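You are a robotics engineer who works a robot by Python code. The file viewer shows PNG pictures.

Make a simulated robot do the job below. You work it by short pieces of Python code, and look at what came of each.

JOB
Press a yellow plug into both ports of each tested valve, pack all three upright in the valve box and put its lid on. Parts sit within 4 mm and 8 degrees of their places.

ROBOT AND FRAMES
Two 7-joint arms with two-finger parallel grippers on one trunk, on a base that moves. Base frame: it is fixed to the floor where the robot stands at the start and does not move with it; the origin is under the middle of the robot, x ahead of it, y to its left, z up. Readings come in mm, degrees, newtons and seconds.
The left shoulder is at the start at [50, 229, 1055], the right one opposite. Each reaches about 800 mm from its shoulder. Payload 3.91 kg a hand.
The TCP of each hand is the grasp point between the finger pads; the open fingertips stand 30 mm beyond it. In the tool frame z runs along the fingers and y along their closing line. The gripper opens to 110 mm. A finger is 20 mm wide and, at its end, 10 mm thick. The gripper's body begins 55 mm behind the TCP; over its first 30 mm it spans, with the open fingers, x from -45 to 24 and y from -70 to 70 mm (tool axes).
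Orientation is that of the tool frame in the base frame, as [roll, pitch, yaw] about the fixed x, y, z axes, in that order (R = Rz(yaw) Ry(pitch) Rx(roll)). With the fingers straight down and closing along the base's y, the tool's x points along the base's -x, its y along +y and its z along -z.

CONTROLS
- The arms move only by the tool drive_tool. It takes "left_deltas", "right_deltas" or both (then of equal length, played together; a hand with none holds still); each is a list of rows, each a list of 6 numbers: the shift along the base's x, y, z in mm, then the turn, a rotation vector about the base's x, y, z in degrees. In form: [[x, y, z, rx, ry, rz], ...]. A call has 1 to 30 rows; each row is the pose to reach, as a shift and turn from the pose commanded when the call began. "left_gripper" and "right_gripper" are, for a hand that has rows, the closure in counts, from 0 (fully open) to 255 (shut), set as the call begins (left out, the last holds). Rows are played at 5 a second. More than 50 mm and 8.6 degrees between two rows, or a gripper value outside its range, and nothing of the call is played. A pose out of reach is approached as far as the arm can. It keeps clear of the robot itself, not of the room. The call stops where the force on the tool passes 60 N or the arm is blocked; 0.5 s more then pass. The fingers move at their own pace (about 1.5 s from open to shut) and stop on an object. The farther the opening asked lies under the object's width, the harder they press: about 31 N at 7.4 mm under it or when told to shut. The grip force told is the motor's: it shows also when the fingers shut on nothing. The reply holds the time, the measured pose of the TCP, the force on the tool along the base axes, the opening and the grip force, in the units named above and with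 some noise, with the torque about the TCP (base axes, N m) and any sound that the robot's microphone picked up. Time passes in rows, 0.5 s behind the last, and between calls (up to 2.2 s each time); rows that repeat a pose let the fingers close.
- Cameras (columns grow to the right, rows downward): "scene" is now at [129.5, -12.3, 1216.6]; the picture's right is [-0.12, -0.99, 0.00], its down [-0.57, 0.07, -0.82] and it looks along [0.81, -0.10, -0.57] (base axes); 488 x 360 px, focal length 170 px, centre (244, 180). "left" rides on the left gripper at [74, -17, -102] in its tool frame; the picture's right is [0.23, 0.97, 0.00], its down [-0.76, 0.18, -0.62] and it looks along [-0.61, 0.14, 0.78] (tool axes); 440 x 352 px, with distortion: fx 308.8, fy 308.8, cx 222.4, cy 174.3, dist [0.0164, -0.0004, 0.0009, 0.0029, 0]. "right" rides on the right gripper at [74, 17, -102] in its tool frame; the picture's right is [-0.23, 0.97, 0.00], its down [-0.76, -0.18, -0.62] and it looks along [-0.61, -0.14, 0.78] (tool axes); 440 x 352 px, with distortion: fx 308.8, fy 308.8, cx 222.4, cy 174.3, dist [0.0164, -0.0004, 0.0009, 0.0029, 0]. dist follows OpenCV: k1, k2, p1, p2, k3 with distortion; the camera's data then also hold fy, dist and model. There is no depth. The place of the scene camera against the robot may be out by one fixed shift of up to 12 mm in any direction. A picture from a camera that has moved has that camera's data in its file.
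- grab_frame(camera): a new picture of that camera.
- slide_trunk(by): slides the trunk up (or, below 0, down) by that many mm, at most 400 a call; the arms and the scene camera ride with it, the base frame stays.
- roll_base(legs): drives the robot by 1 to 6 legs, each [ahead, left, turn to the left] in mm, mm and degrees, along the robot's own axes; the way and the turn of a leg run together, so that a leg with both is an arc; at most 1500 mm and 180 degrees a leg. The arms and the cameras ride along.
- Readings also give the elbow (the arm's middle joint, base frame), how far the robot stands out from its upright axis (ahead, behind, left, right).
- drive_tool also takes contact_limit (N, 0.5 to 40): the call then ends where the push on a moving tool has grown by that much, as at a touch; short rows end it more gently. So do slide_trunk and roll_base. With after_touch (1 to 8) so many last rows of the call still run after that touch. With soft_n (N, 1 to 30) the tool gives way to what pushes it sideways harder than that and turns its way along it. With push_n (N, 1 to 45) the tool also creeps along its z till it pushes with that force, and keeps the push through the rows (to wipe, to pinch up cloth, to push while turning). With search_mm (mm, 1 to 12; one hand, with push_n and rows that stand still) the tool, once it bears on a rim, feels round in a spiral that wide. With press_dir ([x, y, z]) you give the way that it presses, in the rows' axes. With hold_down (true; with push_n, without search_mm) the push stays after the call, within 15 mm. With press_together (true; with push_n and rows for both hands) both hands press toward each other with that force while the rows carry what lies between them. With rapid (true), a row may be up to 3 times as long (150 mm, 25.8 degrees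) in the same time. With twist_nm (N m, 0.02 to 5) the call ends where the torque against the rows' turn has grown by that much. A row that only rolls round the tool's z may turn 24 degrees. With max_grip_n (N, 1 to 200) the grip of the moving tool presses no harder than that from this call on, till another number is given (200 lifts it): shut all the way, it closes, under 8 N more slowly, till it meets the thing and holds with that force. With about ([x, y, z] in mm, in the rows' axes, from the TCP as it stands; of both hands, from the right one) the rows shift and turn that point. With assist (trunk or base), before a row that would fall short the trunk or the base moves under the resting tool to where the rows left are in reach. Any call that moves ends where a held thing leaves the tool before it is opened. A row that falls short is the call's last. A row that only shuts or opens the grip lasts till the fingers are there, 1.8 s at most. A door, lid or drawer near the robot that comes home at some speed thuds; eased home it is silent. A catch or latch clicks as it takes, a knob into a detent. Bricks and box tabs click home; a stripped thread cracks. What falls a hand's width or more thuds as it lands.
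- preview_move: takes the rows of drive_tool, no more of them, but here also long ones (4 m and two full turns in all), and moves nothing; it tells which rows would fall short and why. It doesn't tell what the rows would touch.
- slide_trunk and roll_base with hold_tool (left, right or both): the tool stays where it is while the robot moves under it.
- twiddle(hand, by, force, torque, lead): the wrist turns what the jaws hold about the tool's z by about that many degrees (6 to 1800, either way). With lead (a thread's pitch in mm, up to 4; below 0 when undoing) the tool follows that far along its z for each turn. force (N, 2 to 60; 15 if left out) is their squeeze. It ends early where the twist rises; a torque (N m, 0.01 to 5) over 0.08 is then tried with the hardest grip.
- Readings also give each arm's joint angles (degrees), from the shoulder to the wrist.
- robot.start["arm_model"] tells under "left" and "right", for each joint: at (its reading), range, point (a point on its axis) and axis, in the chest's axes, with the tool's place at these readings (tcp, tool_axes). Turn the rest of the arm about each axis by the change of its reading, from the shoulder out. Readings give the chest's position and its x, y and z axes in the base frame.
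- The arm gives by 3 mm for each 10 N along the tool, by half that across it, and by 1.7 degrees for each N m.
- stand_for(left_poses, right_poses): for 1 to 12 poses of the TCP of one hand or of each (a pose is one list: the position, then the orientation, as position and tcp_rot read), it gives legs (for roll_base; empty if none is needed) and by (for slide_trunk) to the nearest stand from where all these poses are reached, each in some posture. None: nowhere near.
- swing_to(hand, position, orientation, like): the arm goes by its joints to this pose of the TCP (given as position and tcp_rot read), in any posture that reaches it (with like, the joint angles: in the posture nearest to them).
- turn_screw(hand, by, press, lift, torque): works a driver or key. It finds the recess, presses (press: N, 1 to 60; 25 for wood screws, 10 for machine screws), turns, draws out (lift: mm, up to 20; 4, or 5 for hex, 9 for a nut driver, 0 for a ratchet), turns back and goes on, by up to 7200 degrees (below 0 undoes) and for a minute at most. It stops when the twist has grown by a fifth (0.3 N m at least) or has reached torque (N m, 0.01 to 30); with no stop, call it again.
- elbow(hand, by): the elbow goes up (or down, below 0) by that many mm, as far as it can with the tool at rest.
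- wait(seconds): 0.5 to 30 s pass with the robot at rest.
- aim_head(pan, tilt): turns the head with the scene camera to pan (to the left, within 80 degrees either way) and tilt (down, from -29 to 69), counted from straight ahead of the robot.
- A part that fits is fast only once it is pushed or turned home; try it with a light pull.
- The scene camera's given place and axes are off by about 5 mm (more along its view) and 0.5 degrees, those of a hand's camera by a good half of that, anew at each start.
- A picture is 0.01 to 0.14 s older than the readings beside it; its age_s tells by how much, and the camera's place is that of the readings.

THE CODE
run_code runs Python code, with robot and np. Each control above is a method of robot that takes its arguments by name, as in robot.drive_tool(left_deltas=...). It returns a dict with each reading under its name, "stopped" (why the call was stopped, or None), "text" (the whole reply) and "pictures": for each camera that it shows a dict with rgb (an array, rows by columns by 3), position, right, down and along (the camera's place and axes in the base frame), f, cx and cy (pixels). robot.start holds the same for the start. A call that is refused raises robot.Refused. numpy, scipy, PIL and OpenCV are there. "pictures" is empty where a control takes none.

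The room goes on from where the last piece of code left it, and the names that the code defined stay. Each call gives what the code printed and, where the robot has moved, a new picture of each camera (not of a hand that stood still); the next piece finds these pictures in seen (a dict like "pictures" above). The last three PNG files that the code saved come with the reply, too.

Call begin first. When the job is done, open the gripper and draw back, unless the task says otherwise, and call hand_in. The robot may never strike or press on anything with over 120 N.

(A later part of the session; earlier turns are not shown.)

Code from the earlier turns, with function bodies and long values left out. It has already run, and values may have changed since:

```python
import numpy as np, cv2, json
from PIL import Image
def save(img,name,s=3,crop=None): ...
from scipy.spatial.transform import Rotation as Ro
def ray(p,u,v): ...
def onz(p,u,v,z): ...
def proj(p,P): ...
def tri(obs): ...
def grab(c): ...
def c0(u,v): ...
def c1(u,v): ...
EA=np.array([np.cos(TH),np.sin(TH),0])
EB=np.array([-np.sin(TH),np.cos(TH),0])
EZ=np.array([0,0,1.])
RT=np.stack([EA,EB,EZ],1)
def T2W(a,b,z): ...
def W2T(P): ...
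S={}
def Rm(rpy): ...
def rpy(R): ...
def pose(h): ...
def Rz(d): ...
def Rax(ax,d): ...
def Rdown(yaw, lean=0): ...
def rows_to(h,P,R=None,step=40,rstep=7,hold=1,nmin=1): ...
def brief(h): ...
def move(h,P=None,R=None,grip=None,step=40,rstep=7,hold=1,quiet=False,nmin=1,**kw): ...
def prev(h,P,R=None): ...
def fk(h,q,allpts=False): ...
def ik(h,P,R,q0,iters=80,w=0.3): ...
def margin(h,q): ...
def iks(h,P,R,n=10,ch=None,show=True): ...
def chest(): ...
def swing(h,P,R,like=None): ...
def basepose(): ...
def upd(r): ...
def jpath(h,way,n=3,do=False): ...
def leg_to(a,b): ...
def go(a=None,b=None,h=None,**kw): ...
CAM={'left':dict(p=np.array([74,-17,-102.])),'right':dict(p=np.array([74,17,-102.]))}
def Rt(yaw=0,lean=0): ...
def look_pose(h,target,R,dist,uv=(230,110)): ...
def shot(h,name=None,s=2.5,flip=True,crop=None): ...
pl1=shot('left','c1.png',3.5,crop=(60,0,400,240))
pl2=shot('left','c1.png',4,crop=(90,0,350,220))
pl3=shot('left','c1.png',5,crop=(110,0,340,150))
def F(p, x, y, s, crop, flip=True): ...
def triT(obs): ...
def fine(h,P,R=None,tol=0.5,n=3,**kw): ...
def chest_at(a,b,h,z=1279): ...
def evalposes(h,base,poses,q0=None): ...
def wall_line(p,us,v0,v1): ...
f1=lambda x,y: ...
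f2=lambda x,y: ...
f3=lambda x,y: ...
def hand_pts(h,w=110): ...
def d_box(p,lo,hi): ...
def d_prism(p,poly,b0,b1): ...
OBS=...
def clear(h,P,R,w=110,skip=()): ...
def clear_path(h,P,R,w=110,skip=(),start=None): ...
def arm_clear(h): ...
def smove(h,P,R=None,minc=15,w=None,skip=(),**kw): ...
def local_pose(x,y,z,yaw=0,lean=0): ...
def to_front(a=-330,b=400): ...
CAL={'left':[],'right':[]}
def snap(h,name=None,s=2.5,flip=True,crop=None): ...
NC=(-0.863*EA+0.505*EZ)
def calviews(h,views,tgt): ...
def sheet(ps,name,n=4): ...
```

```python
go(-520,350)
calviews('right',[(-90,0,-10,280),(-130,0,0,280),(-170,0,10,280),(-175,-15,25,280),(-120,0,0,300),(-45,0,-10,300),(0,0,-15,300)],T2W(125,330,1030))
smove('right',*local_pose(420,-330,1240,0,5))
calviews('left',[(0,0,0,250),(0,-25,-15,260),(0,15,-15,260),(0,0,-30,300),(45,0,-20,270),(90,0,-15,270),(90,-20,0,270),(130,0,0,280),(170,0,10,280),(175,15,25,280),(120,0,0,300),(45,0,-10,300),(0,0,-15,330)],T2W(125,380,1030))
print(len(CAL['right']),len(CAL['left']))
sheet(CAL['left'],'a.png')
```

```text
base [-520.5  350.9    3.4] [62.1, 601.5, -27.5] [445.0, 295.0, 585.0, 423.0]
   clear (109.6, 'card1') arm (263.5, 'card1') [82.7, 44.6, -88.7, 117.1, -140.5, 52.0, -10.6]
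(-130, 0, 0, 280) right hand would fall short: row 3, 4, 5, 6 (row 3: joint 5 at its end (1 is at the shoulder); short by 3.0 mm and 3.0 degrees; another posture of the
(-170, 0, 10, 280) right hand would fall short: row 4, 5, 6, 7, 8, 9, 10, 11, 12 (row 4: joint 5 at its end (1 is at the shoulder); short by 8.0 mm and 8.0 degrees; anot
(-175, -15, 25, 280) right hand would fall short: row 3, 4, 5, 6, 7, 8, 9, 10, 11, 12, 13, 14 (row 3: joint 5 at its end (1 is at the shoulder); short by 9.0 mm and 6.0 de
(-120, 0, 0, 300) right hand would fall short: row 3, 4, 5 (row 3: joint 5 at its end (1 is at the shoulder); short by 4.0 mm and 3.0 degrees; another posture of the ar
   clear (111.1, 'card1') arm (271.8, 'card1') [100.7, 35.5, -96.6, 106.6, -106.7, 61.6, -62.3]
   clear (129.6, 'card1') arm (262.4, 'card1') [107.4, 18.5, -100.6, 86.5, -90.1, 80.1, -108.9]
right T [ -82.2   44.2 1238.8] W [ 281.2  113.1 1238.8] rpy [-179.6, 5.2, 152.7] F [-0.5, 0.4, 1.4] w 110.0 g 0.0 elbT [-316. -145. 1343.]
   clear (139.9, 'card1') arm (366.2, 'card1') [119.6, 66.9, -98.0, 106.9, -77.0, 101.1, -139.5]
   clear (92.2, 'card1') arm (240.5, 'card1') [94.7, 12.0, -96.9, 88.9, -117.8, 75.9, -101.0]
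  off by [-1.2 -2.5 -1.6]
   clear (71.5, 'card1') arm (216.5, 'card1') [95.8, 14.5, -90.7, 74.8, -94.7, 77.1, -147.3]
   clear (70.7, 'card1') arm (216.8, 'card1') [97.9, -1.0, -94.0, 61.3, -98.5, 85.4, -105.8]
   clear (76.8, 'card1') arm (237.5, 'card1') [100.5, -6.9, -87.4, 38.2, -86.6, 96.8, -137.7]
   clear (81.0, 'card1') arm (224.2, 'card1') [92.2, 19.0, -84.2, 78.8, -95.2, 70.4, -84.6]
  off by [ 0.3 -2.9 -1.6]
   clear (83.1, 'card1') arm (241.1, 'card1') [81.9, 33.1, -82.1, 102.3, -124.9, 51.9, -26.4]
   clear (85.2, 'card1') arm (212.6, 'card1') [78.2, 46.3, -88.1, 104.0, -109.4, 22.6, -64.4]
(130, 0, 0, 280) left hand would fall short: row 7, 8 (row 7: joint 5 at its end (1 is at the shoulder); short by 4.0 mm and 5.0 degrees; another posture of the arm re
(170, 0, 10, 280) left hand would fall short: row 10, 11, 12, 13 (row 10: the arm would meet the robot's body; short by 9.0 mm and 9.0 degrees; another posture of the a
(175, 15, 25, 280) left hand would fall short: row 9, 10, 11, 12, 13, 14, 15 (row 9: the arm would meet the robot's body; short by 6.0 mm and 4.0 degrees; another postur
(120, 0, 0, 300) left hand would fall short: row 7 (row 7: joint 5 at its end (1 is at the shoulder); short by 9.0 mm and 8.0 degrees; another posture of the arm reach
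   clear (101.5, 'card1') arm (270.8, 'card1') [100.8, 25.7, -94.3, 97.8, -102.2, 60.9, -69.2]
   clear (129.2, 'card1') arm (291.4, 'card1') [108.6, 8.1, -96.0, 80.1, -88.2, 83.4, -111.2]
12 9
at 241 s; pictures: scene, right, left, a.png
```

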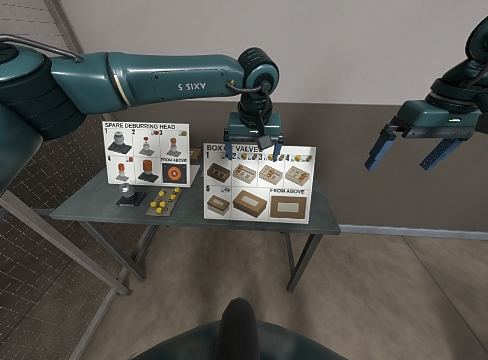

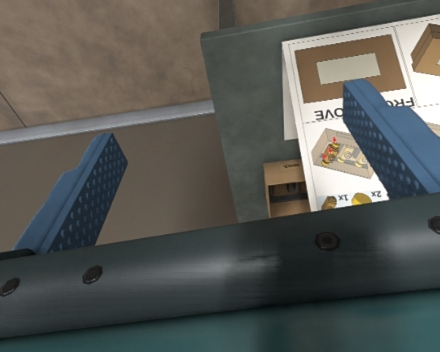

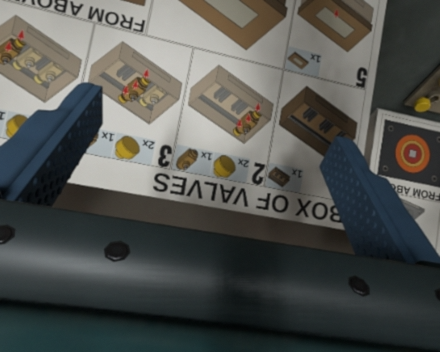

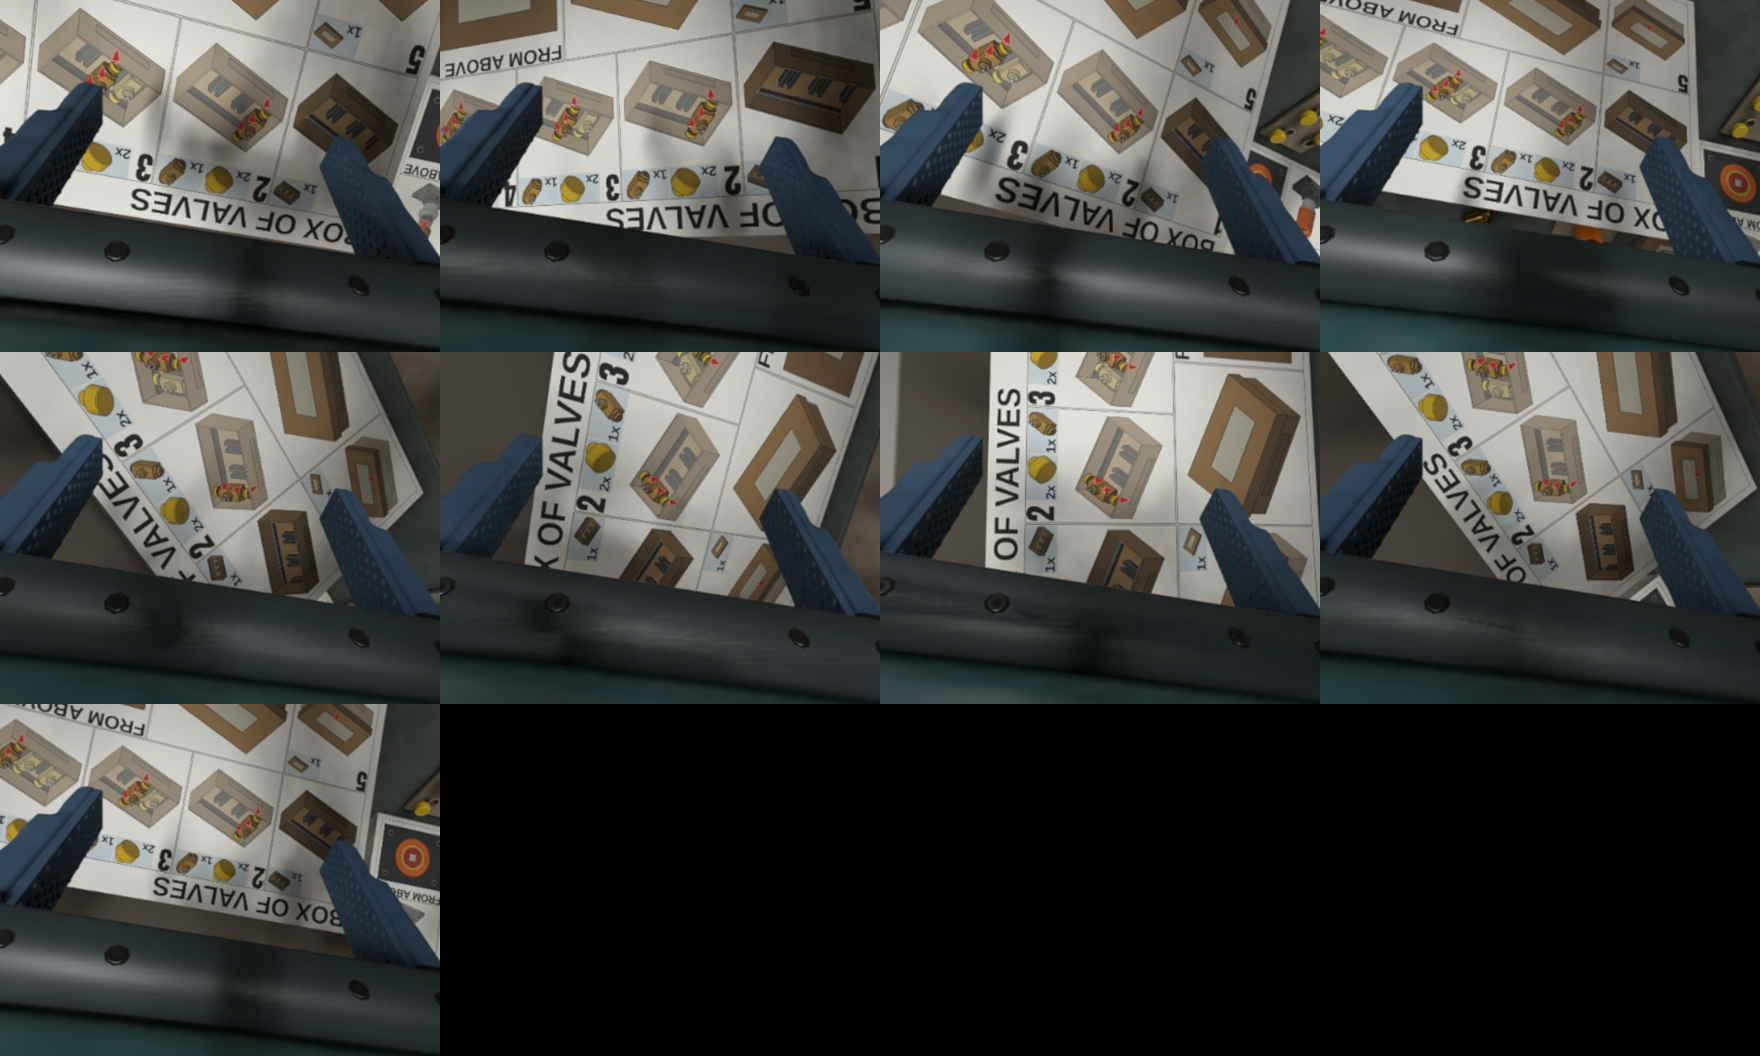

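```python
from scipy.optimize import least_squares
for h in CAL:
    print(h,np.array([p['R'].T@(p['position']-p['P']) for p in CAL[h]]).round(1).tolist())
    Ms=[p['R'].T@np.stack([p['right'],p['down'],p['along']],1) for p in CAL[h]]
    print([Ro.from_matrix(M@Ms[0].T).as_rotvec(degrees=True).round(2).tolist() for M in Ms])
allv=CAL['right']+CAL['left']
MASK={}
for h in CAL:
    m=np.zeros((352,440),np.uint8)
    poly={'right':[(3,3),(437,3),(437,125),(405,100),(370,75),(338,78),(338,125),(385,192),(102,232),(134,165),(112,126),(90,135),(55,172),(5,245)],
          'left':[(3,3),(437,3),(437,235),(400,178),(345,130),(315,160),(345,245),(58,200),(108,125),(108,80),(75,78),(3,135)]}[h]
    cv2.fillPoly(m,[np.array(poly)],255); MASK[h]=m
U=-EB; V=np.cross(NC/np.linalg.norm(NC),U); P0c=T2W(101.5,340,989)
gx,gy=np.meshgrid(np.arange(-225,225,.75),np.arange(150,-150,-.75)); G=P0c+gx[...,None]*U+gy[...,None]*V
rect=[]
for p in allv:
    uv=proj(p,G.reshape(-1,3)).reshape(*gx.shape,2).astype(np.float32)
    g=cv2.remap(p['rgb'].astype(np.float32).mean(2),uv[...,0],uv[...,1],cv2.INTER_CUBIC); m=cv2.remap(MASK[p['h']],uv[...,0],uv[...,1],cv2.INTER_NEAREST)
    g=cv2.GaussianBlur(g,(0,0),1); g=g/(cv2.GaussianBlur(g,(0,0),10)+5)
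    rect.append((g,cv2.erode(m,np.ones((45,45))),uv))
obs=[]
for i in range(len(allv)):
    gi,mi,uvi=rect[i]; mi=mi.copy(); mi[:32]=0;mi[-32:]=0;mi[:,:32]=0;mi[:,-32:]=0
    cs=cv2.goodFeaturesToTrack(gi,40,0.05,18,mask=mi,blockSize=11)[:,0].astype(int)
    for j in range(i+1,len(allv)):
        gj,mj,uvj=rect[j]
        for x,y in cs:
            if not mj[y,x]: continue
            r=cv2.matchTemplate(gj[y-30:y+31,x-30:x+31],gi[y-14:y+15,x-14:x+15],cv2.TM_CCOEFF_NORMED)
            _,mx,_,(lx,ly)=cv2.minMaxLoc(r)
            if mx<0.88 or not(0<lx<32 and 0<ly<32): continue
            dx=(r[ly,lx-1]-r[ly,lx+1])/(2*(r[ly,lx-1]-2*mx+r[ly,lx+1])); dy=(r[ly-1,lx]-r[ly+1,lx])/(2*(r[ly-1,lx]-2*mx+r[ly+1,lx]))
            X=P0c+(-225+.75*(x+lx-16+dx))*U+(150-.75*(y+ly-16+dy))*V
            obs.append((i,j,*uvi[y,x],*proj(allv[j],X)[0]))
obs=np.array(obs);print(len(obs))
```

```text
left [[72.6, -19.1, -102.3], [72.1, -16.8, -102.3], [73.0, -18.3, -102.6], [73.7, -17.9, -101.7], [73.6, -18.5, -101.1], [72.4, -16.9, -102.6], [72.1, -18.1, -102.5], [74.4, -17.7, -100.1], [73.4, -16.0, -102.9]]
[[0.0, -0.0, -0.0], [0.11, -0.21, 0.13], [0.04, -0.14, 0.1], [0.21, -0.22, 0.12], [0.16, -0.22, -0.06], [0.24, -0.11, 0.1], [0.02, -0.13, -0.07], [0.02, -0.25, 0.01], [0.1, -0.07, 0.1]]
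right [[73.9, 17.1, -101.9], [74.3, 18.9, -101.7], [75.1, 18.6, -103.9], [73.3, 18.1, -101.4], [75.2, 17.6, -101.3], [73.9, 17.0, -102.0], [72.4, 17.7, -101.0], [73.3, 16.9, -101.5], [73.8, 18.8, -102.2], [74.9, 18.6, -100.5], [74.5, 17.7, -102.4], [74.5, 18.0, -103.4]]
[[-0.0, 0.0, -0.0], [0.16, 0.15, 0.06], [-0.1, 0.15, -0.12], [-0.05, -0.03, -0.01], [0.06, -0.03, -0.13], [0.09, -0.06, -0.12], [0.08, 0.07, 0.09], [0.11, -0.03, 0.01], [-0.09, 0.08, -0.1], [0.0, -0.14, 0.05], [-0.07, 0.03, -0.05], [0.06, 0.01, 0.04]]
4811
at 241 s; pictures: none, as the robot has not moved
```

```python
K=np.array([[308.8,0,222.4],[0,308.8,174.3],[0,0,1]]); DD=np.array(allv[0]['dist'],float)
def und(uv): 
    x=cv2.undistortPoints(uv.reshape(-1,1,2).astype(float),K,DD)[:,0]; return np.c_[x,np.ones(len(x))]
I,J=obs[:,0].astype(int),obs[:,1].astype(int); di,dj=und(obs[:,2:4]),und(obs[:,4:6])
def camM(p): 
    M=np.stack([p['right'],p['down'],p['along']],1); u,s,vt=np.linalg.svd(M); return u@vt
for h in CAL: CAM[h]['M']=Ro.from_matrix([p['R'].T@camM(p) for p in CAL[h]]).mean().as_matrix()
def camposes(x,mode):
    Os=[];Ms=[]
    for p in allv:
        y=x[0:6] if p['h']=='right' else x[6:12]; dR=Ro.from_rotvec(y[3:]*np.pi/180).as_matrix()
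        if mode==0:
            Rtool=camM(p)@CAM[p['h']]['M'].T; Os.append(p['position']+Rtool@y[:3]); Ms.append(Rtool@dR@CAM[p['h']]['M'])
        else:
            Os.append(p['P']+p['R']@(CAM[p['h']]['p']+y[:3])); Ms.append(p['R']@dR@CAM[p['h']]['M'])
    return np.array(Os),np.array(Ms)
def res(x,mode):
    Os,Ms=camposes(x,mode); n=NC+x[12]*U/100+x[13]*V/100; c=P0c+x[14]*NC
    def bp(I,d):
        D=np.einsum('nij,nj->ni',Ms[I],d); return Os[I]+D*(((c-Os[I])@n)/(D@n))[:,None]
    e=bp(I,di)-bp(J,dj); return np.r_[e@U,e@V]
for mode in(0,1):
    print('before',np.sqrt((res(np.zeros(15),mode)**2).mean()))
    s=least_squares(res,np.zeros(15),args=(mode,),loss='soft_l1',f_scale=.4); print(mode,s.x,np.sqrt((s.fun**2).mean()),np.median(abs(s.fun)))
    if mode==0: XC=s.x
    else: XC1=s.x
```

```text
before 2.590431856746389
0 [-2.96 -1.6   3.8  -0.03  0.08  0.21  1.86  3.79  6.53  0.23 -0.44  0.36
 -0.84 -0.78 -6.14] 0.7709951469334613 0.540446622794911
before 1.8435146662608908
1 [ 1.05 -1.49 -0.83 -0.01 -0.25 -0.39 -0.87 -0.52  1.02 -0.1   0.26 -0.53
  0.43 -0.76 -5.07] 0.7425115169614424 0.5190340559634656
at 241 s; pictures: none, as the robot has not moved
```

```python
L=[]
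for i in range(8):
    upd(robot.wait(seconds=2)); p=grab('left'); P,R=pose('left'); L.append(np.r_[P,S['left_tcp_rot'],p['position'],S['chest position']])
print(np.array(L))
def camposes(x,mode):
    Os=[];Ms=[]
    for p in allv:
        y=x[0:6] if p['h']=='right' else x[6:12]; dR=Ro.from_rotvec(y[3:]*np.pi/180).as_matrix()
        R0=camM(p)@CAM[p['h']]['M'].T; O0=p['position']; O1=p['P']+p['R']@CAM[p['h']]['p']
        wp,wr=mode if not np.isscalar(mode) else (mode,mode)
        if wp=='fit': wp,wr=x[15],x[16]
        Rt_=Ro.from_rotvec(Ro.from_matrix(p['R']@R0.T).as_rotvec()*wr).as_matrix()@R0
        Os.append(O0+(O1-O0)*wp+Rt_@y[:3]+(x[17:20] if (p['h']=='left' and len(x)>17) else 0)); Ms.append(Rt_@dR@CAM[p['h']]['M'])
    return np.array(Os),np.array(Ms)
for mode,n in [(('fit',0),17),(('fit',0),20),(0,20),(1,20)]:
    s=least_squares(res,np.zeros(n),args=(mode,),loss='soft_l1',f_scale=.4); print(mode,s.x,np.sqrt((s.fun**2).mean()),np.median(abs(s.fun)))
```

```text
[[ 510.4  336.8 1191.6  179.9   18.1  149.4  414.6  374.7 1266.6   61.8
   601.1 1270.5]
 [ 510.4  336.8 1191.6  179.9   18.1  149.4  414.6  374.7 1266.6   61.8
   601.1 1270.5]
 [ 510.4  336.8 1191.6  179.9   18.1  149.4  414.6  374.7 1266.6   61.8
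   601.1 1270.5]
 [ 510.4  336.8 1191.6  179.9   18.1  149.4  414.6  374.7 1266.6   61.8
   601.1 1270.5]
 [ 510.4  336.8 1191.6  179.9   18.1  149.4  414.6  374.7 1266.6   61.8
   601.1 1270.5]
 [ 510.4  336.8 1191.6  179.9   18.1  149.4  414.6  374.7 1266.6   61.8
   601.1 1270.5]
 [ 510.4  336.8 1191.6  179.9   18.1  149.4  414.6  374.7 1266.6   61.8
   601.1 1270.5]
 [ 510.4  336.8 1191.6  179.9   18.1  149.4  414.6  374.7 1266.6   61.8
   601.1 1270.5]]
('fit', 0) [-0.9  -1.29  1.31  0.03 -0.09 -0.09  0.07  1.43  3.49  0.03  0.01 -0.12
 -0.12 -0.79 -5.76  0.53  0.38] 0.5266984895828792 0.3641933579332467
('fit', 0) [ 0.31 -0.97 -1.1   0.22 -0.05 -0.44  1.28  1.03  0.65  0.22 -0.01 -0.49
 -0.07 -0.78 -5.94  0.53  0.36  0.27  0.57 -0.62] 0.5187487941838378 0.3457274255682409
0 [ -1.73  -1.28   1.56   0.37   0.14  -0.52   3.     3.49   4.17   0.61
  -0.54  -0.38  -0.46  -0.85  -6.17 -21.58 -18.99  -0.26   0.79  -0.69] 0.7559045713560397 0.5265602272532912
1 [ 1.99 -1.38 -2.71 -0.1  -0.26 -0.25  0.27 -0.76 -1.27 -0.17  0.28 -0.37
  0.19 -0.8  -5.29 30.46 -8.61  0.61  0.17 -0.18] 0.7398542779615399 0.5183000582488588
at 257 s; pictures: scene
```

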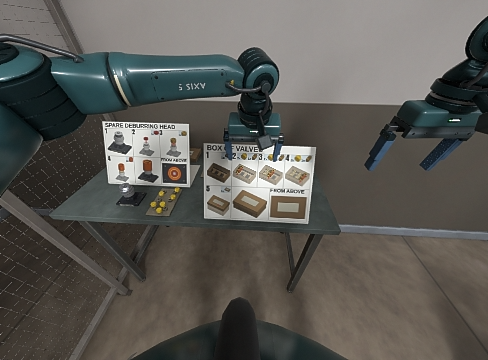

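```python
OFF={'right':np.array([-0.3,-1.1,0.1,0.12,-0.07,-0.27]),'left':np.array([0.7,1.2,2.0,0.12,0,-0.3])}
def toolcam(h):
    y=OFF[h]; M=Ro.from_rotvec(np.radians(y[3:])).as_matrix()@CAM[h]['M']
    return dict(position=CAM[h]['p']+y[:3],right=M[:,0],down=M[:,1],along=M[:,2],f=308.8,fy=308.8,cx=222.4,cy=174.3,dist=DD)
def overlay(p,segs,name,s=4,crop=(0,0,440,352),flip=False,gain=1.0,pts=None):
    a=np.clip(p['rgb'][crop[1]:crop[3],crop[0]:crop[2]].astype(float)*gain,0,255).astype(np.uint8)
    a=np.array(Image.fromarray(a).resize((int(a.shape[1]*s),int(a.shape[0]*s)),Image.BICUBIC))
    for sg in segs:
        uv=(proj(p,sg)-crop[:2]+.5)*s-.5
        cv2.polylines(a,[np.round(uv*16).astype(np.int32)],False,(255,0,255),1,cv2.LINE_AA,4)
    if flip: a=a[::-1,::-1]
    if name: Image.fromarray(np.ascontiguousarray(a)).save(name)
    return a
for h,nm in(('left','a.png'),('right','b.png')):
    tc=toolcam(h); tc['rgb']=np.mean([p['rgb'] for p in CAL[h]],0)
    segs=[[(-10,sy*55,-40),(-10,sy*55,30),(10,sy*55,30),(10,sy*55,-40)] for sy in(-1,1)]+[[(10,sy*55,30),(10,sy*65,30),(10,sy*65,0)] for sy in(-1,1)]
    overlay(tc,segs,nm,4,(30,50,410,250),gain=1.6)
```

```text
at 257 s; pictures: a.png, b.png
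```

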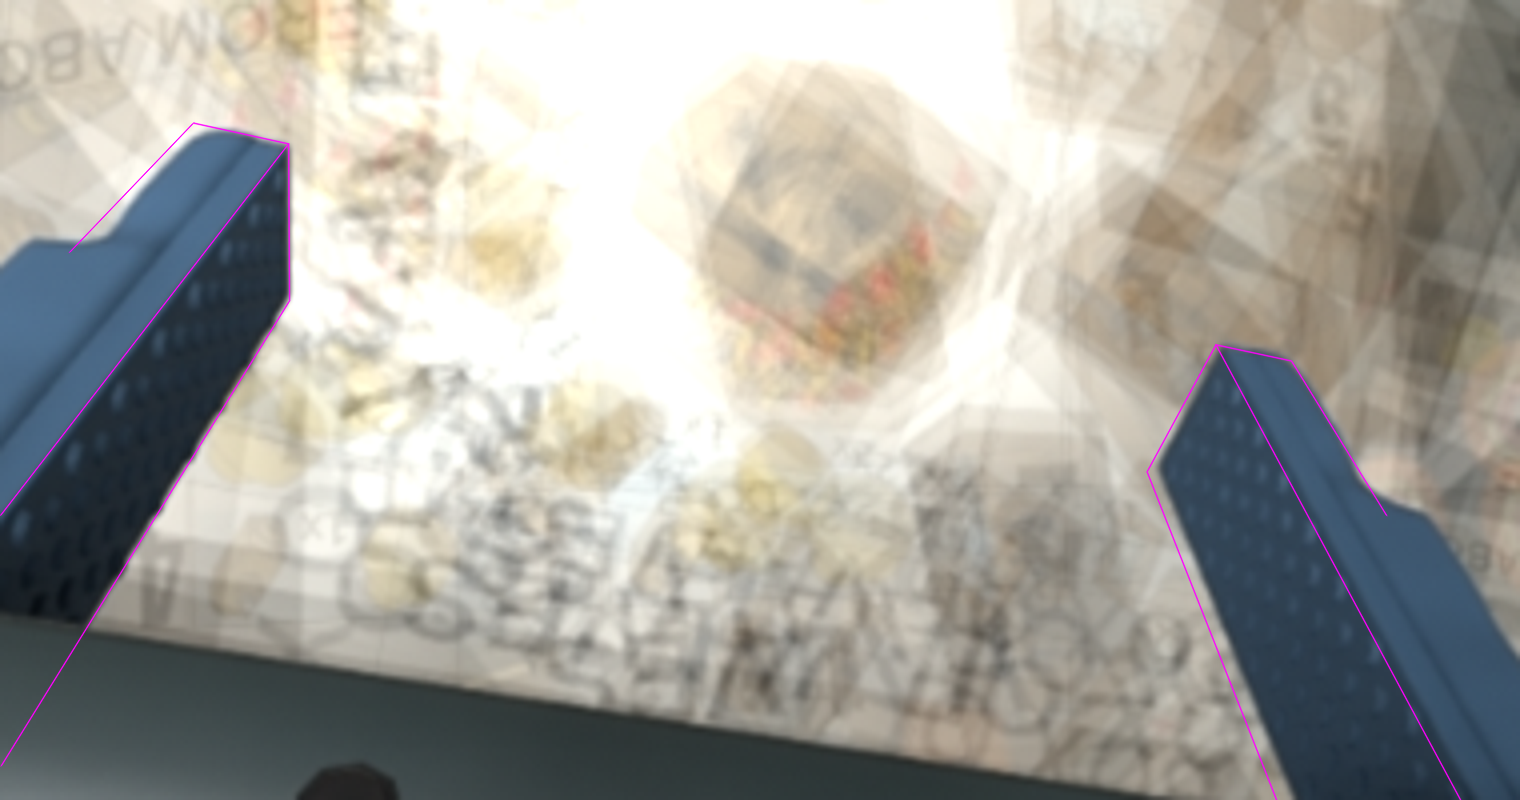

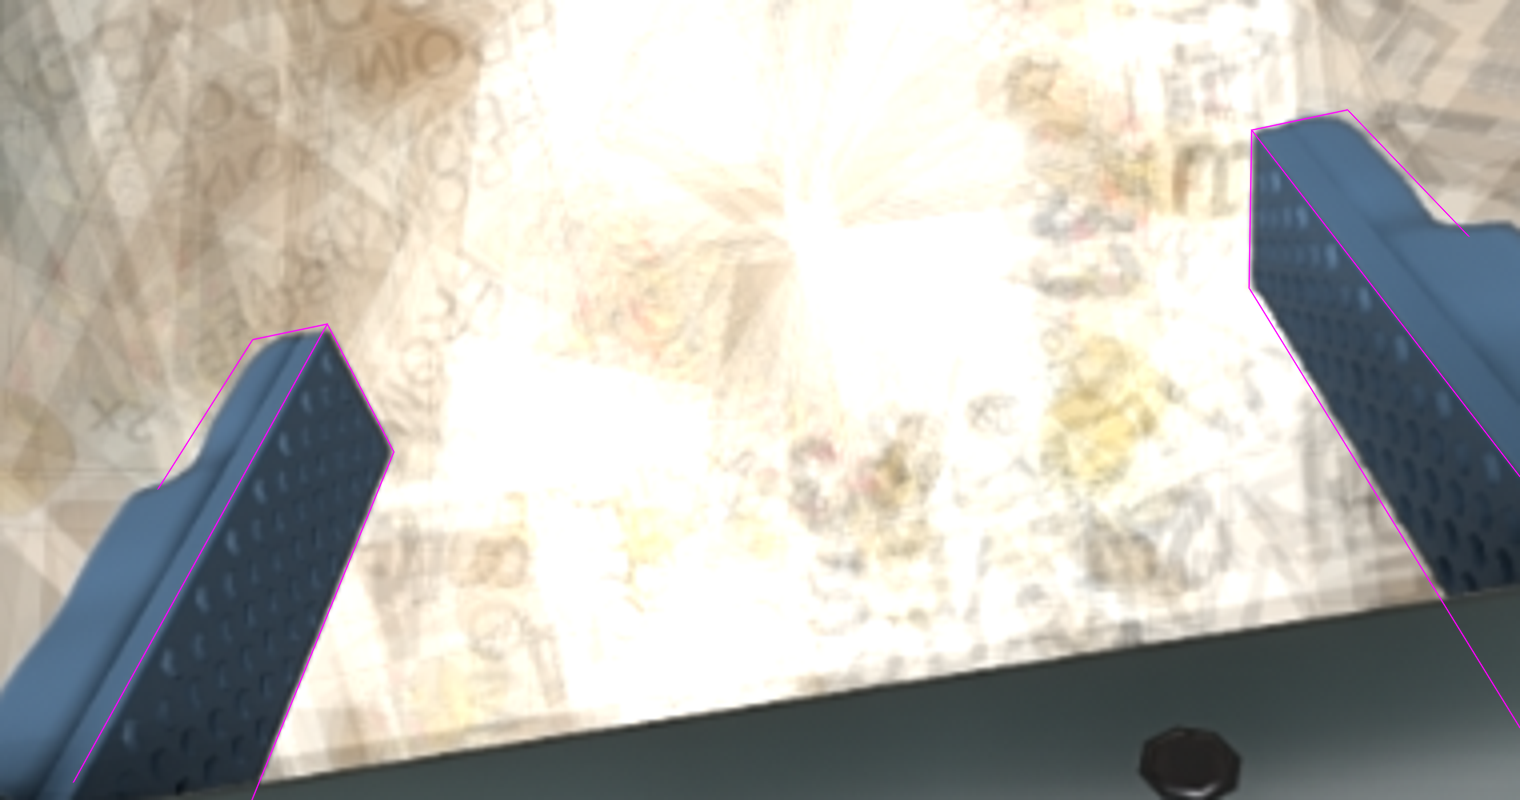

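```python
FP={'left':[(288,146),(289,300),(1220,346),(1157,467)],'right':[(326,331),(391,452),(1253,131),(1252,286)]}
FX=np.array([(10,-55,30),(-10,-55,30),(10,55,30),(-10,55,30)],float)
def res2(x):
    e=res(x[:15],(0.5,0.4)); e=np.clip(e,-2,2)/0.5*np.sqrt(100/len(e))
    out=[e]
    for h,y in(('right',x[:6]),('left',x[6:12])):
        OFF[h]=y; out.append(((proj(toolcam(h),FX)-((np.array(FP[h])+.5)/4-.5+[30,50]))/0.5).ravel()); out.append(y/np.array([1.5,1.5,1.5,.3,.3,.3]))
    return np.concatenate(out)
s=least_squares(res2,np.r_[OFF['right'],OFF['left'],-0.1,-0.8,-5.8]); print(s.x, s.fun[-28:].round(1)); print(np.sqrt(np.diag(np.linalg.inv(s.jac.T@s.jac))))
OFF={'right':s.x[:6].copy(),'left':s.x[6:12].copy()}
def blendR(A,B,w): return Ro.from_rotvec(Ro.from_matrix(B@A.T).as_rotvec()*w).as_matrix()@A
def mkcam(p,P,R):
    tc=toolcam(p['h']); q=dict(p); q.update(position=P+R@tc['position'],right=R@tc['right'],down=R@tc['down'],along=R@tc['along'],P=P,R=R); return q
def fuse(p):
    h=p['h']; R0=camM(p)@CAM[h]['M'].T; R=blendR(R0,p['R'],.45); O1=p['P']+p['R']@CAM[h]['p']
    return mkcam(p,(O1+p['position'])/2-R@CAM[h]['p'],R)
def snap(h,name=None,s=2.5,flip=True,crop=None,n=1):
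    upd(robot.wait(seconds=0.5)); p=shot(h,None)
    if n>1: p['rgb']=np.mean([p['rgb']]+[grab(h)['rgb'] for i in range(n-1)],0).round().astype(np.uint8)
    p['P'],p['R']=pose(h); p['q']=S[h+'_joint angles']; p['h']=h; p['w']=S[h+'_width']
    if name:
        a=p['rgb']
        if crop: a=a[crop[1]:crop[3],crop[0]:crop[2]]
        save(np.ascontiguousarray(a[::-1,::-1]) if flip else a,name,s)
    return fuse(p)
```

```text
[-0.26 -0.95  0.9   0.06 -0.17 -0.01  0.04  0.53  2.84 -0.13  0.06 -0.15
 -0.15 -0.86 -5.81] [-0.2 -1.7  1.   1.6  0.  -1.1 -0.5  0.6 -0.2 -0.6  0.6  0.2 -0.6 -0.
 -0.2 -0.8  0.   1.3  0.8 -1.8 -2.4  1.8  0.   0.4  1.9 -0.4  0.2 -0.5]
[0.24 0.26 0.26 0.06 0.05 0.08 0.25 0.26 0.26 0.06 0.06 0.08 0.34 0.41
 0.29]
at 257 s; pictures: none, as the robot has not moved
```

```python
smove('left',*local_pose(420,230,1240,0,5))
go(-350,520)
PV=[]
tg=T2W(100,738,875)
for yaw,lean,dist in [(0,-12,250),(0,30,210),(45,20,215),(90,10,215),(90,-15,240),(-35,15,230)]:
    R=Rt(yaw,lean); P=look_pose('left',tg,R,dist,(220,115))
    try:
        smove('left',P,R,minc=20,quiet=True); PV.append(snap('left',n=3))
    except Exception as e: print(yaw,lean,str(e)[:200])
sheet(PV,'a.png',3)
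```

```text
left T [-118.6  605.  1240.5] W [ 537.9  613.  1240.5] rpy [179.9, 5.2, 152.2] F [0.4, -0.1, -0.8] w 109.8 g 0.0 elbT [-321.  829. 1357.]
  off by [-2.7  1.5  0.5]
   clear (166.7, 'card1') arm (388.0, 'card1') [116.1, 54.0, -92.2, 109.8, -73.3, 99.6, -123.2]
base [-351.6  519.8    3.9] [292.0, 659.6, -27.0] [459.0, 295.0, 530.0, 569.0]
   clear (48.3, 'deburr') arm (135.8, 'card1') [89.8, 37.8, -104.8, 92.1, -81.3, 82.9, -131.2]
0 30 clearance (16.6, 'plugs')
   clear (28.4, 'plugs') arm (112.9, 'card1') [87.0, 32.0, -113.1, 111.1, -119.0, 79.7, -52.2]
90 10 clearance (2.3, 'card1')
  off by [-1.8  0.3 -2.9]
   clear (31.6, 'plugs') arm (183.2, 'card1') [81.5, 47.4, -95.7, 96.7, -86.1, 68.4, -46.5]
-35 15 clearance (10.9, 'deburr')
at 271 s; pictures: scene, right, left, a.png
```

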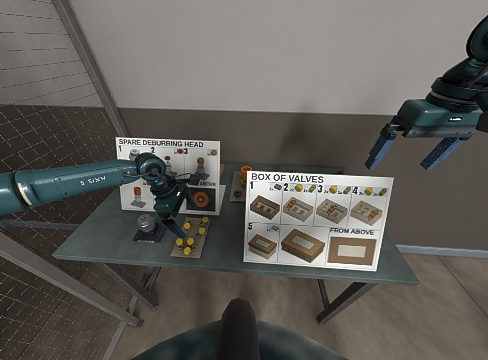

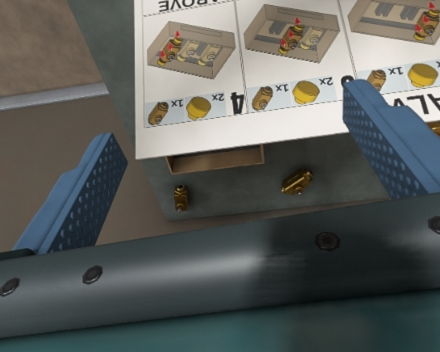

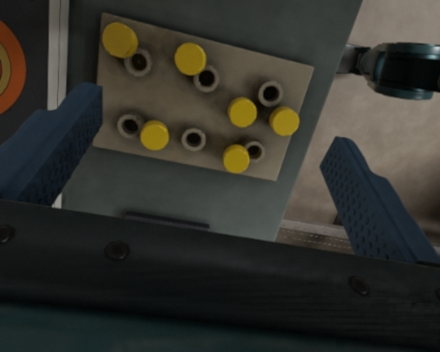

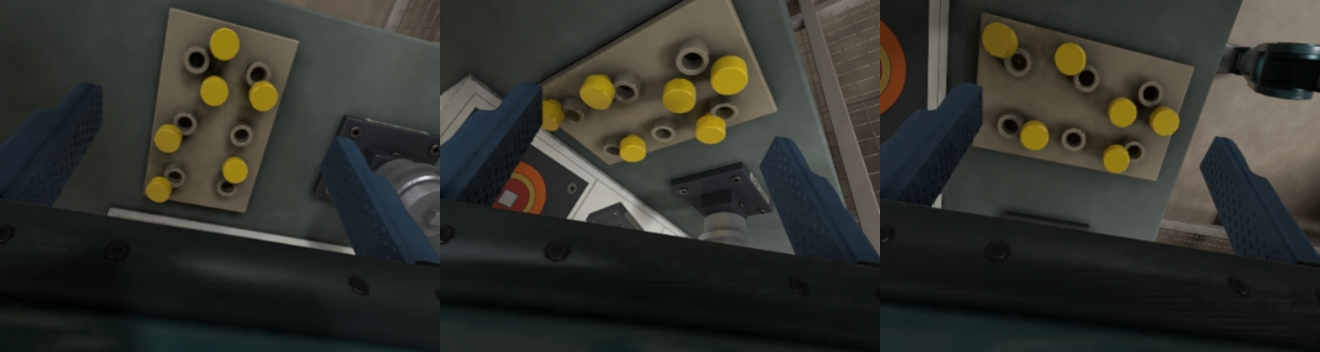

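```python
from scipy.spatial import ConvexHull
def oldview(p,h):
    q=dict(p); q['h']=h; R=camM(p)@CAM[h]['M'].T; return mkcam(q,p['position']-R@CAM[h]['p'],R)
def yellow(p):
    a=p['rgb'].astype(np.float32); return (np.minimum(a[...,0],a[...,1]*1.25)-a[...,2]*1.3)
def ycontour(p,thr=0.5):
    y=yellow(p); a=p['rgb'].astype(np.float32)
    core=((a[...,2]<0.42*a[...,0])&(a[...,1]>0.72*a[...,0])&(a[...,0]>45)).astype(np.uint8); core=cv2.erode(core,np.ones((3,3)))
    loc=cv2.GaussianBlur(y*core,(0,0),1.5)/(cv2.GaussianBlur(core.astype(np.float32),(0,0),1.5)+1e-6)
    near=cv2.dilate(core,np.ones((9,9)))>0
    n=np.where(near,y/np.maximum(loc,25),0).astype(np.float32)
    N=cv2.resize(n,None,fx=4,fy=4,interpolation=cv2.INTER_CUBIC)
    cs,_=cv2.findContours((N>thr).astype(np.uint8),cv2.RETR_EXTERNAL,cv2.CHAIN_APPROX_NONE)
    cs=[c[::4,0] for c in cs if len(c)>100]
    return (np.vstack(cs)+.5)/4-.5 if cs else np.zeros((0,2))
ANG=np.linspace(0,2*np.pi,40,endpoint=False)
def frame(n):
    n=n/np.linalg.norm(n); u=np.cross(n,[0,1,0] if abs(n[1])<.9 else [1,0,0]); u/=np.linalg.norm(u); return u,np.cross(n,u),n
def circ(c,n,r,close=False):
    u,v,n=frame(np.array(n,float)); A=np.r_[ANG,0] if close else ANG; return c+r*(np.cos(A)[:,None]*u+np.sin(A)[:,None]*v)
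def hull_sd(uv,pts):
    E=ConvexHull(uv).equations; return (pts@E[:,:2].T+E[:,2]).max(1)
def plug_sd(p,top,n,dim,pts):
    rh,hh,rs,ls=dim; n=n/np.linalg.norm(n)
    H=proj(p,np.vstack([circ(top,n,rh-.6),circ(top-.6*n,n,rh),circ(top-hh*n,n,rh)])); St=proj(p,np.vstack([circ(top-hh*n,n,rs),circ(top-(hh+ls-1)*n,n,rs),circ(top-(hh+ls)*n,n,rs-1)]))
    return np.minimum(hull_sd(H,pts),hull_sd(St,pts))
def plug_segs(top,n,dim):
    rh,hh,rs,ls=dim; n=n/np.linalg.norm(n); return [circ(top,n,rh,1),circ(top-hh*n,n,rh,1),circ(top-(hh+ls)*n,n,rs,1)]
views=PV+[oldview(p,'left') for p in(pl1,pl2,pl3)]
init=[onz(PV[0],u,v,886) for u,v in[(225,44),(214,91),(263,97),(235,171),(168,139),(158,190)]]
conts=[]
for p in views:
    c=ycontour(p); c=c[MASK['left'][c[:,1].astype(int),c[:,0].astype(int)]>0]; conts.append(c)
def pres(x):
    dim=x[:4]; out=[]
    for k,(p,c) in enumerate(zip(views,conts)):
        sh=x[34+2*k:36+2*k]
        d=np.min([plug_sd(p,x[4+5*i:7+5*i],np.r_[x[7+5*i:9+5*i]/100,1],dim,c+sh) for i in range(6)],0)
        out+=[d,sh*3]
    out.append(x[4:34].reshape(6,5)[:,3:].ravel()*.03)
    return np.concatenate(out)
x0=np.r_[10.5,11,5.5,9,np.concatenate([np.r_[i,0,0] for i in init]),np.zeros(2*len(views))]
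s=least_squares(pres,x0,loss='soft_l1',f_scale=1,max_nfev=15); s=least_squares(pres,s.x,loss='cauchy',f_scale=.4,max_nfev=25)
print(s.x[:4],s.x[34:]); PLG=s.x[4:34].reshape(6,5).copy(); DIM=s.x[:4].copy()
for g in PLG: print(W2T(g[:3]),np.degrees(np.r_[g[3:]/100,0]@RT))
segs=sum([plug_segs(g[:3],np.r_[g[3:]/100,1],DIM) for g in PLG],[])
overlay(views[1],segs,'a.png',5,(90,30,330,180),True,1.4);overlay(views[4],segs,'b.png',6,(140,20,320,180),True,1.4);overlay(views[2],segs,'c.png',5,(90,10,330,190),True,1.4);
```

```text
[   10.6      8.61     1.35 -2163.26] [-0.88  0.04 -1.66  2.22 -0.84  0.18  0.56  0.96 -0.   -0.17 -0.21  0.01]
[ 48.95 730.29 877.92] [-5.03 -6.09  0.  ]
[ 82.47 730.33 878.67] [-1.31 -3.3   0.  ]
[ 77.67 767.51 879.82] [-8.9  -0.28  0.  ]
[125.97 754.17 911.03] [-28.12 -10.4    0.  ]
[126.87 701.65 879.04] [ -7.69 -11.48   0.  ]
[159.89 698.1  919.46] [-180.78  -81.81    0.  ]
at 271 s; pictures: a.png, b.png, c.png
```

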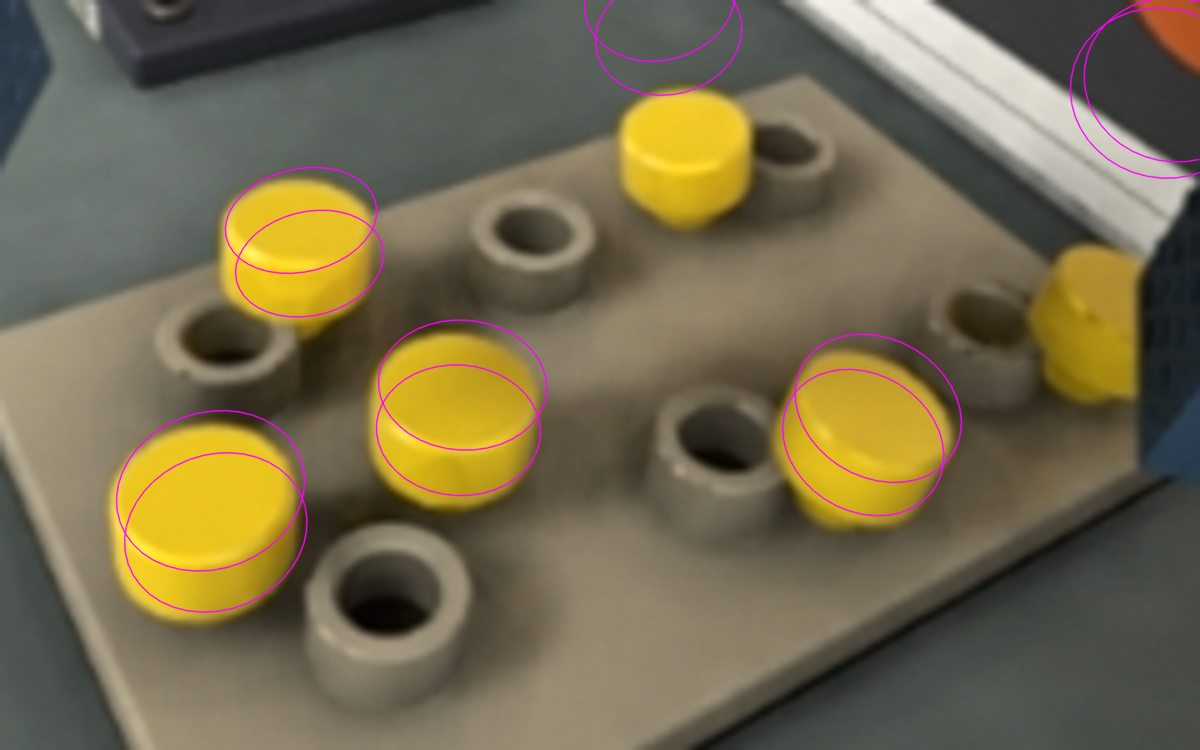

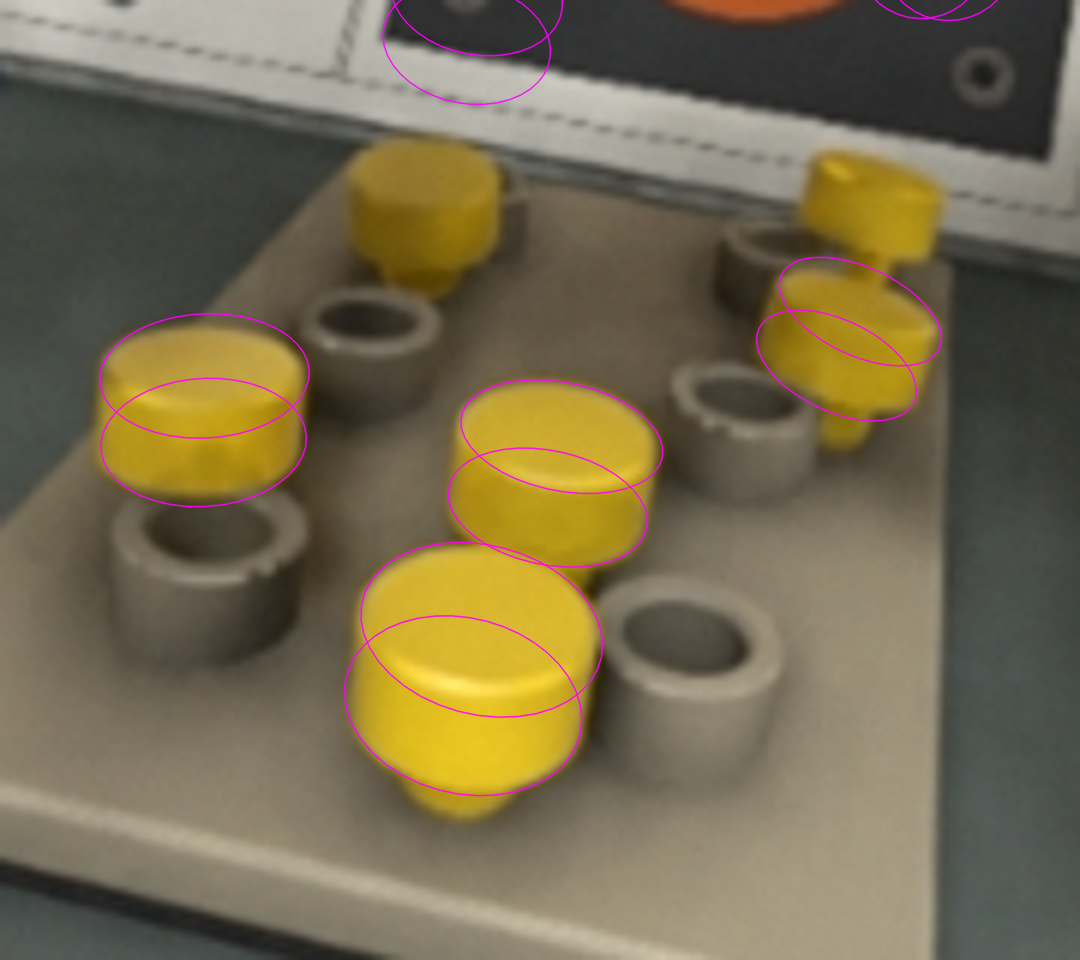

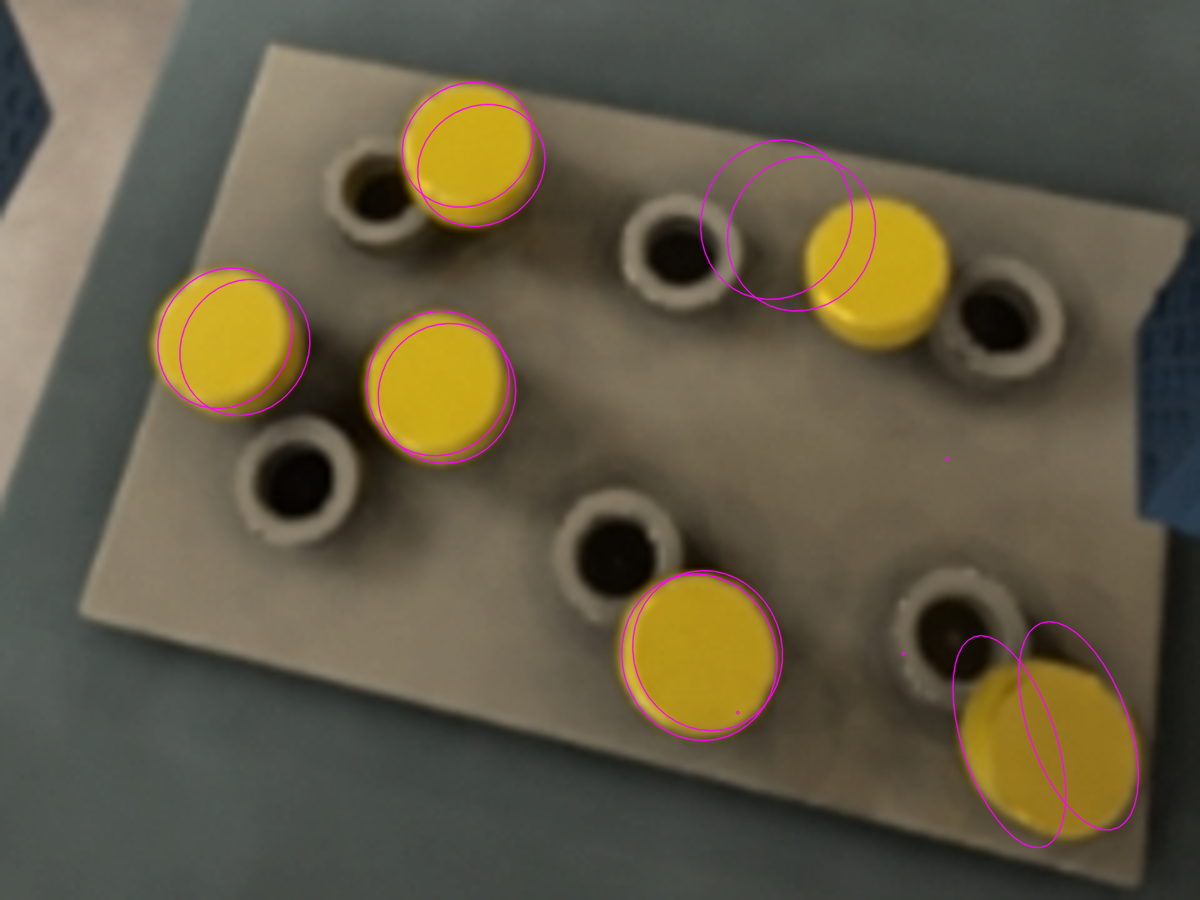

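```python
init=[onz(PV[0],u,v,873)+[0,0,4] for u,v in[(225,44),(214,91),(263,97),(235,171),(168,139),(158,190)]]
conts0=conts
def filt(x,t):
    out=[]
    for p,c in zip(views,conts0):
        d=np.min([plug_sd(p,x[4+5*i:7+5*i],np.r_[x[7+5*i:9+5*i]/100,1],x[:4],c) for i in range(6)],0); out.append(c[np.abs(d)<t])
    return out
x0=np.r_[10.,10,5.5,9,np.concatenate([np.r_[i,0,0] for i in init]),np.zeros(2*len(views))]
x=x0
for t,fs in[(7,1.5),(4,.7),(2.5,.4)]:
    conts=filt(x,t); s=least_squares(lambda x:np.r_[pres(x),(x[:4]-x0[:4])*.5],x,loss='cauchy',f_scale=fs,max_nfev=12); x=s.x
print(s.x[:4],s.x[34:],np.median(abs(s.fun))); PLG=s.x[4:34].reshape(6,5).copy(); DIM=s.x[:4].copy()
for g in PLG: print(W2T(g[:3]),np.degrees(np.r_[g[3:]/100,0]@RT))
segs=sum([plug_segs(g[:3],np.r_[g[3:]/100,1],DIM) for g in PLG],[])
overlay(views[1],segs,'a.png',5,(90,30,330,180),True,1.4);overlay(views[4],segs,'b.png',6,(140,20,320,180),True,1.4);overlay(views[5],segs,'c.png',6,(150,0,330,130),True,1.4);
```

```text
[10.41  9.92  5.48  7.61] [-0.28 -0.73 -0.12  2.68  0.67  0.92  0.94  0.07  0.05  1.04 -0.62  2.03] 0.19497538727812014
[ 48.27 730.55 879.87] [-2.25 -0.96  0.  ]
[ 81.43 730.61 880.51] [ 0.07 -0.42  0.  ]
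[ 77.73 767.59 881.54] [4.96 2.42 0.  ]
[141.75 761.91 880.97] [-7.62  1.3   0.  ]
[126.92 702.3  880.96] [ 9.32 -4.98  0.  ]
[174.81 701.1  881.07] [12.65 -6.75  0.  ]
at 271 s; pictures: a.png, b.png, c.png
```

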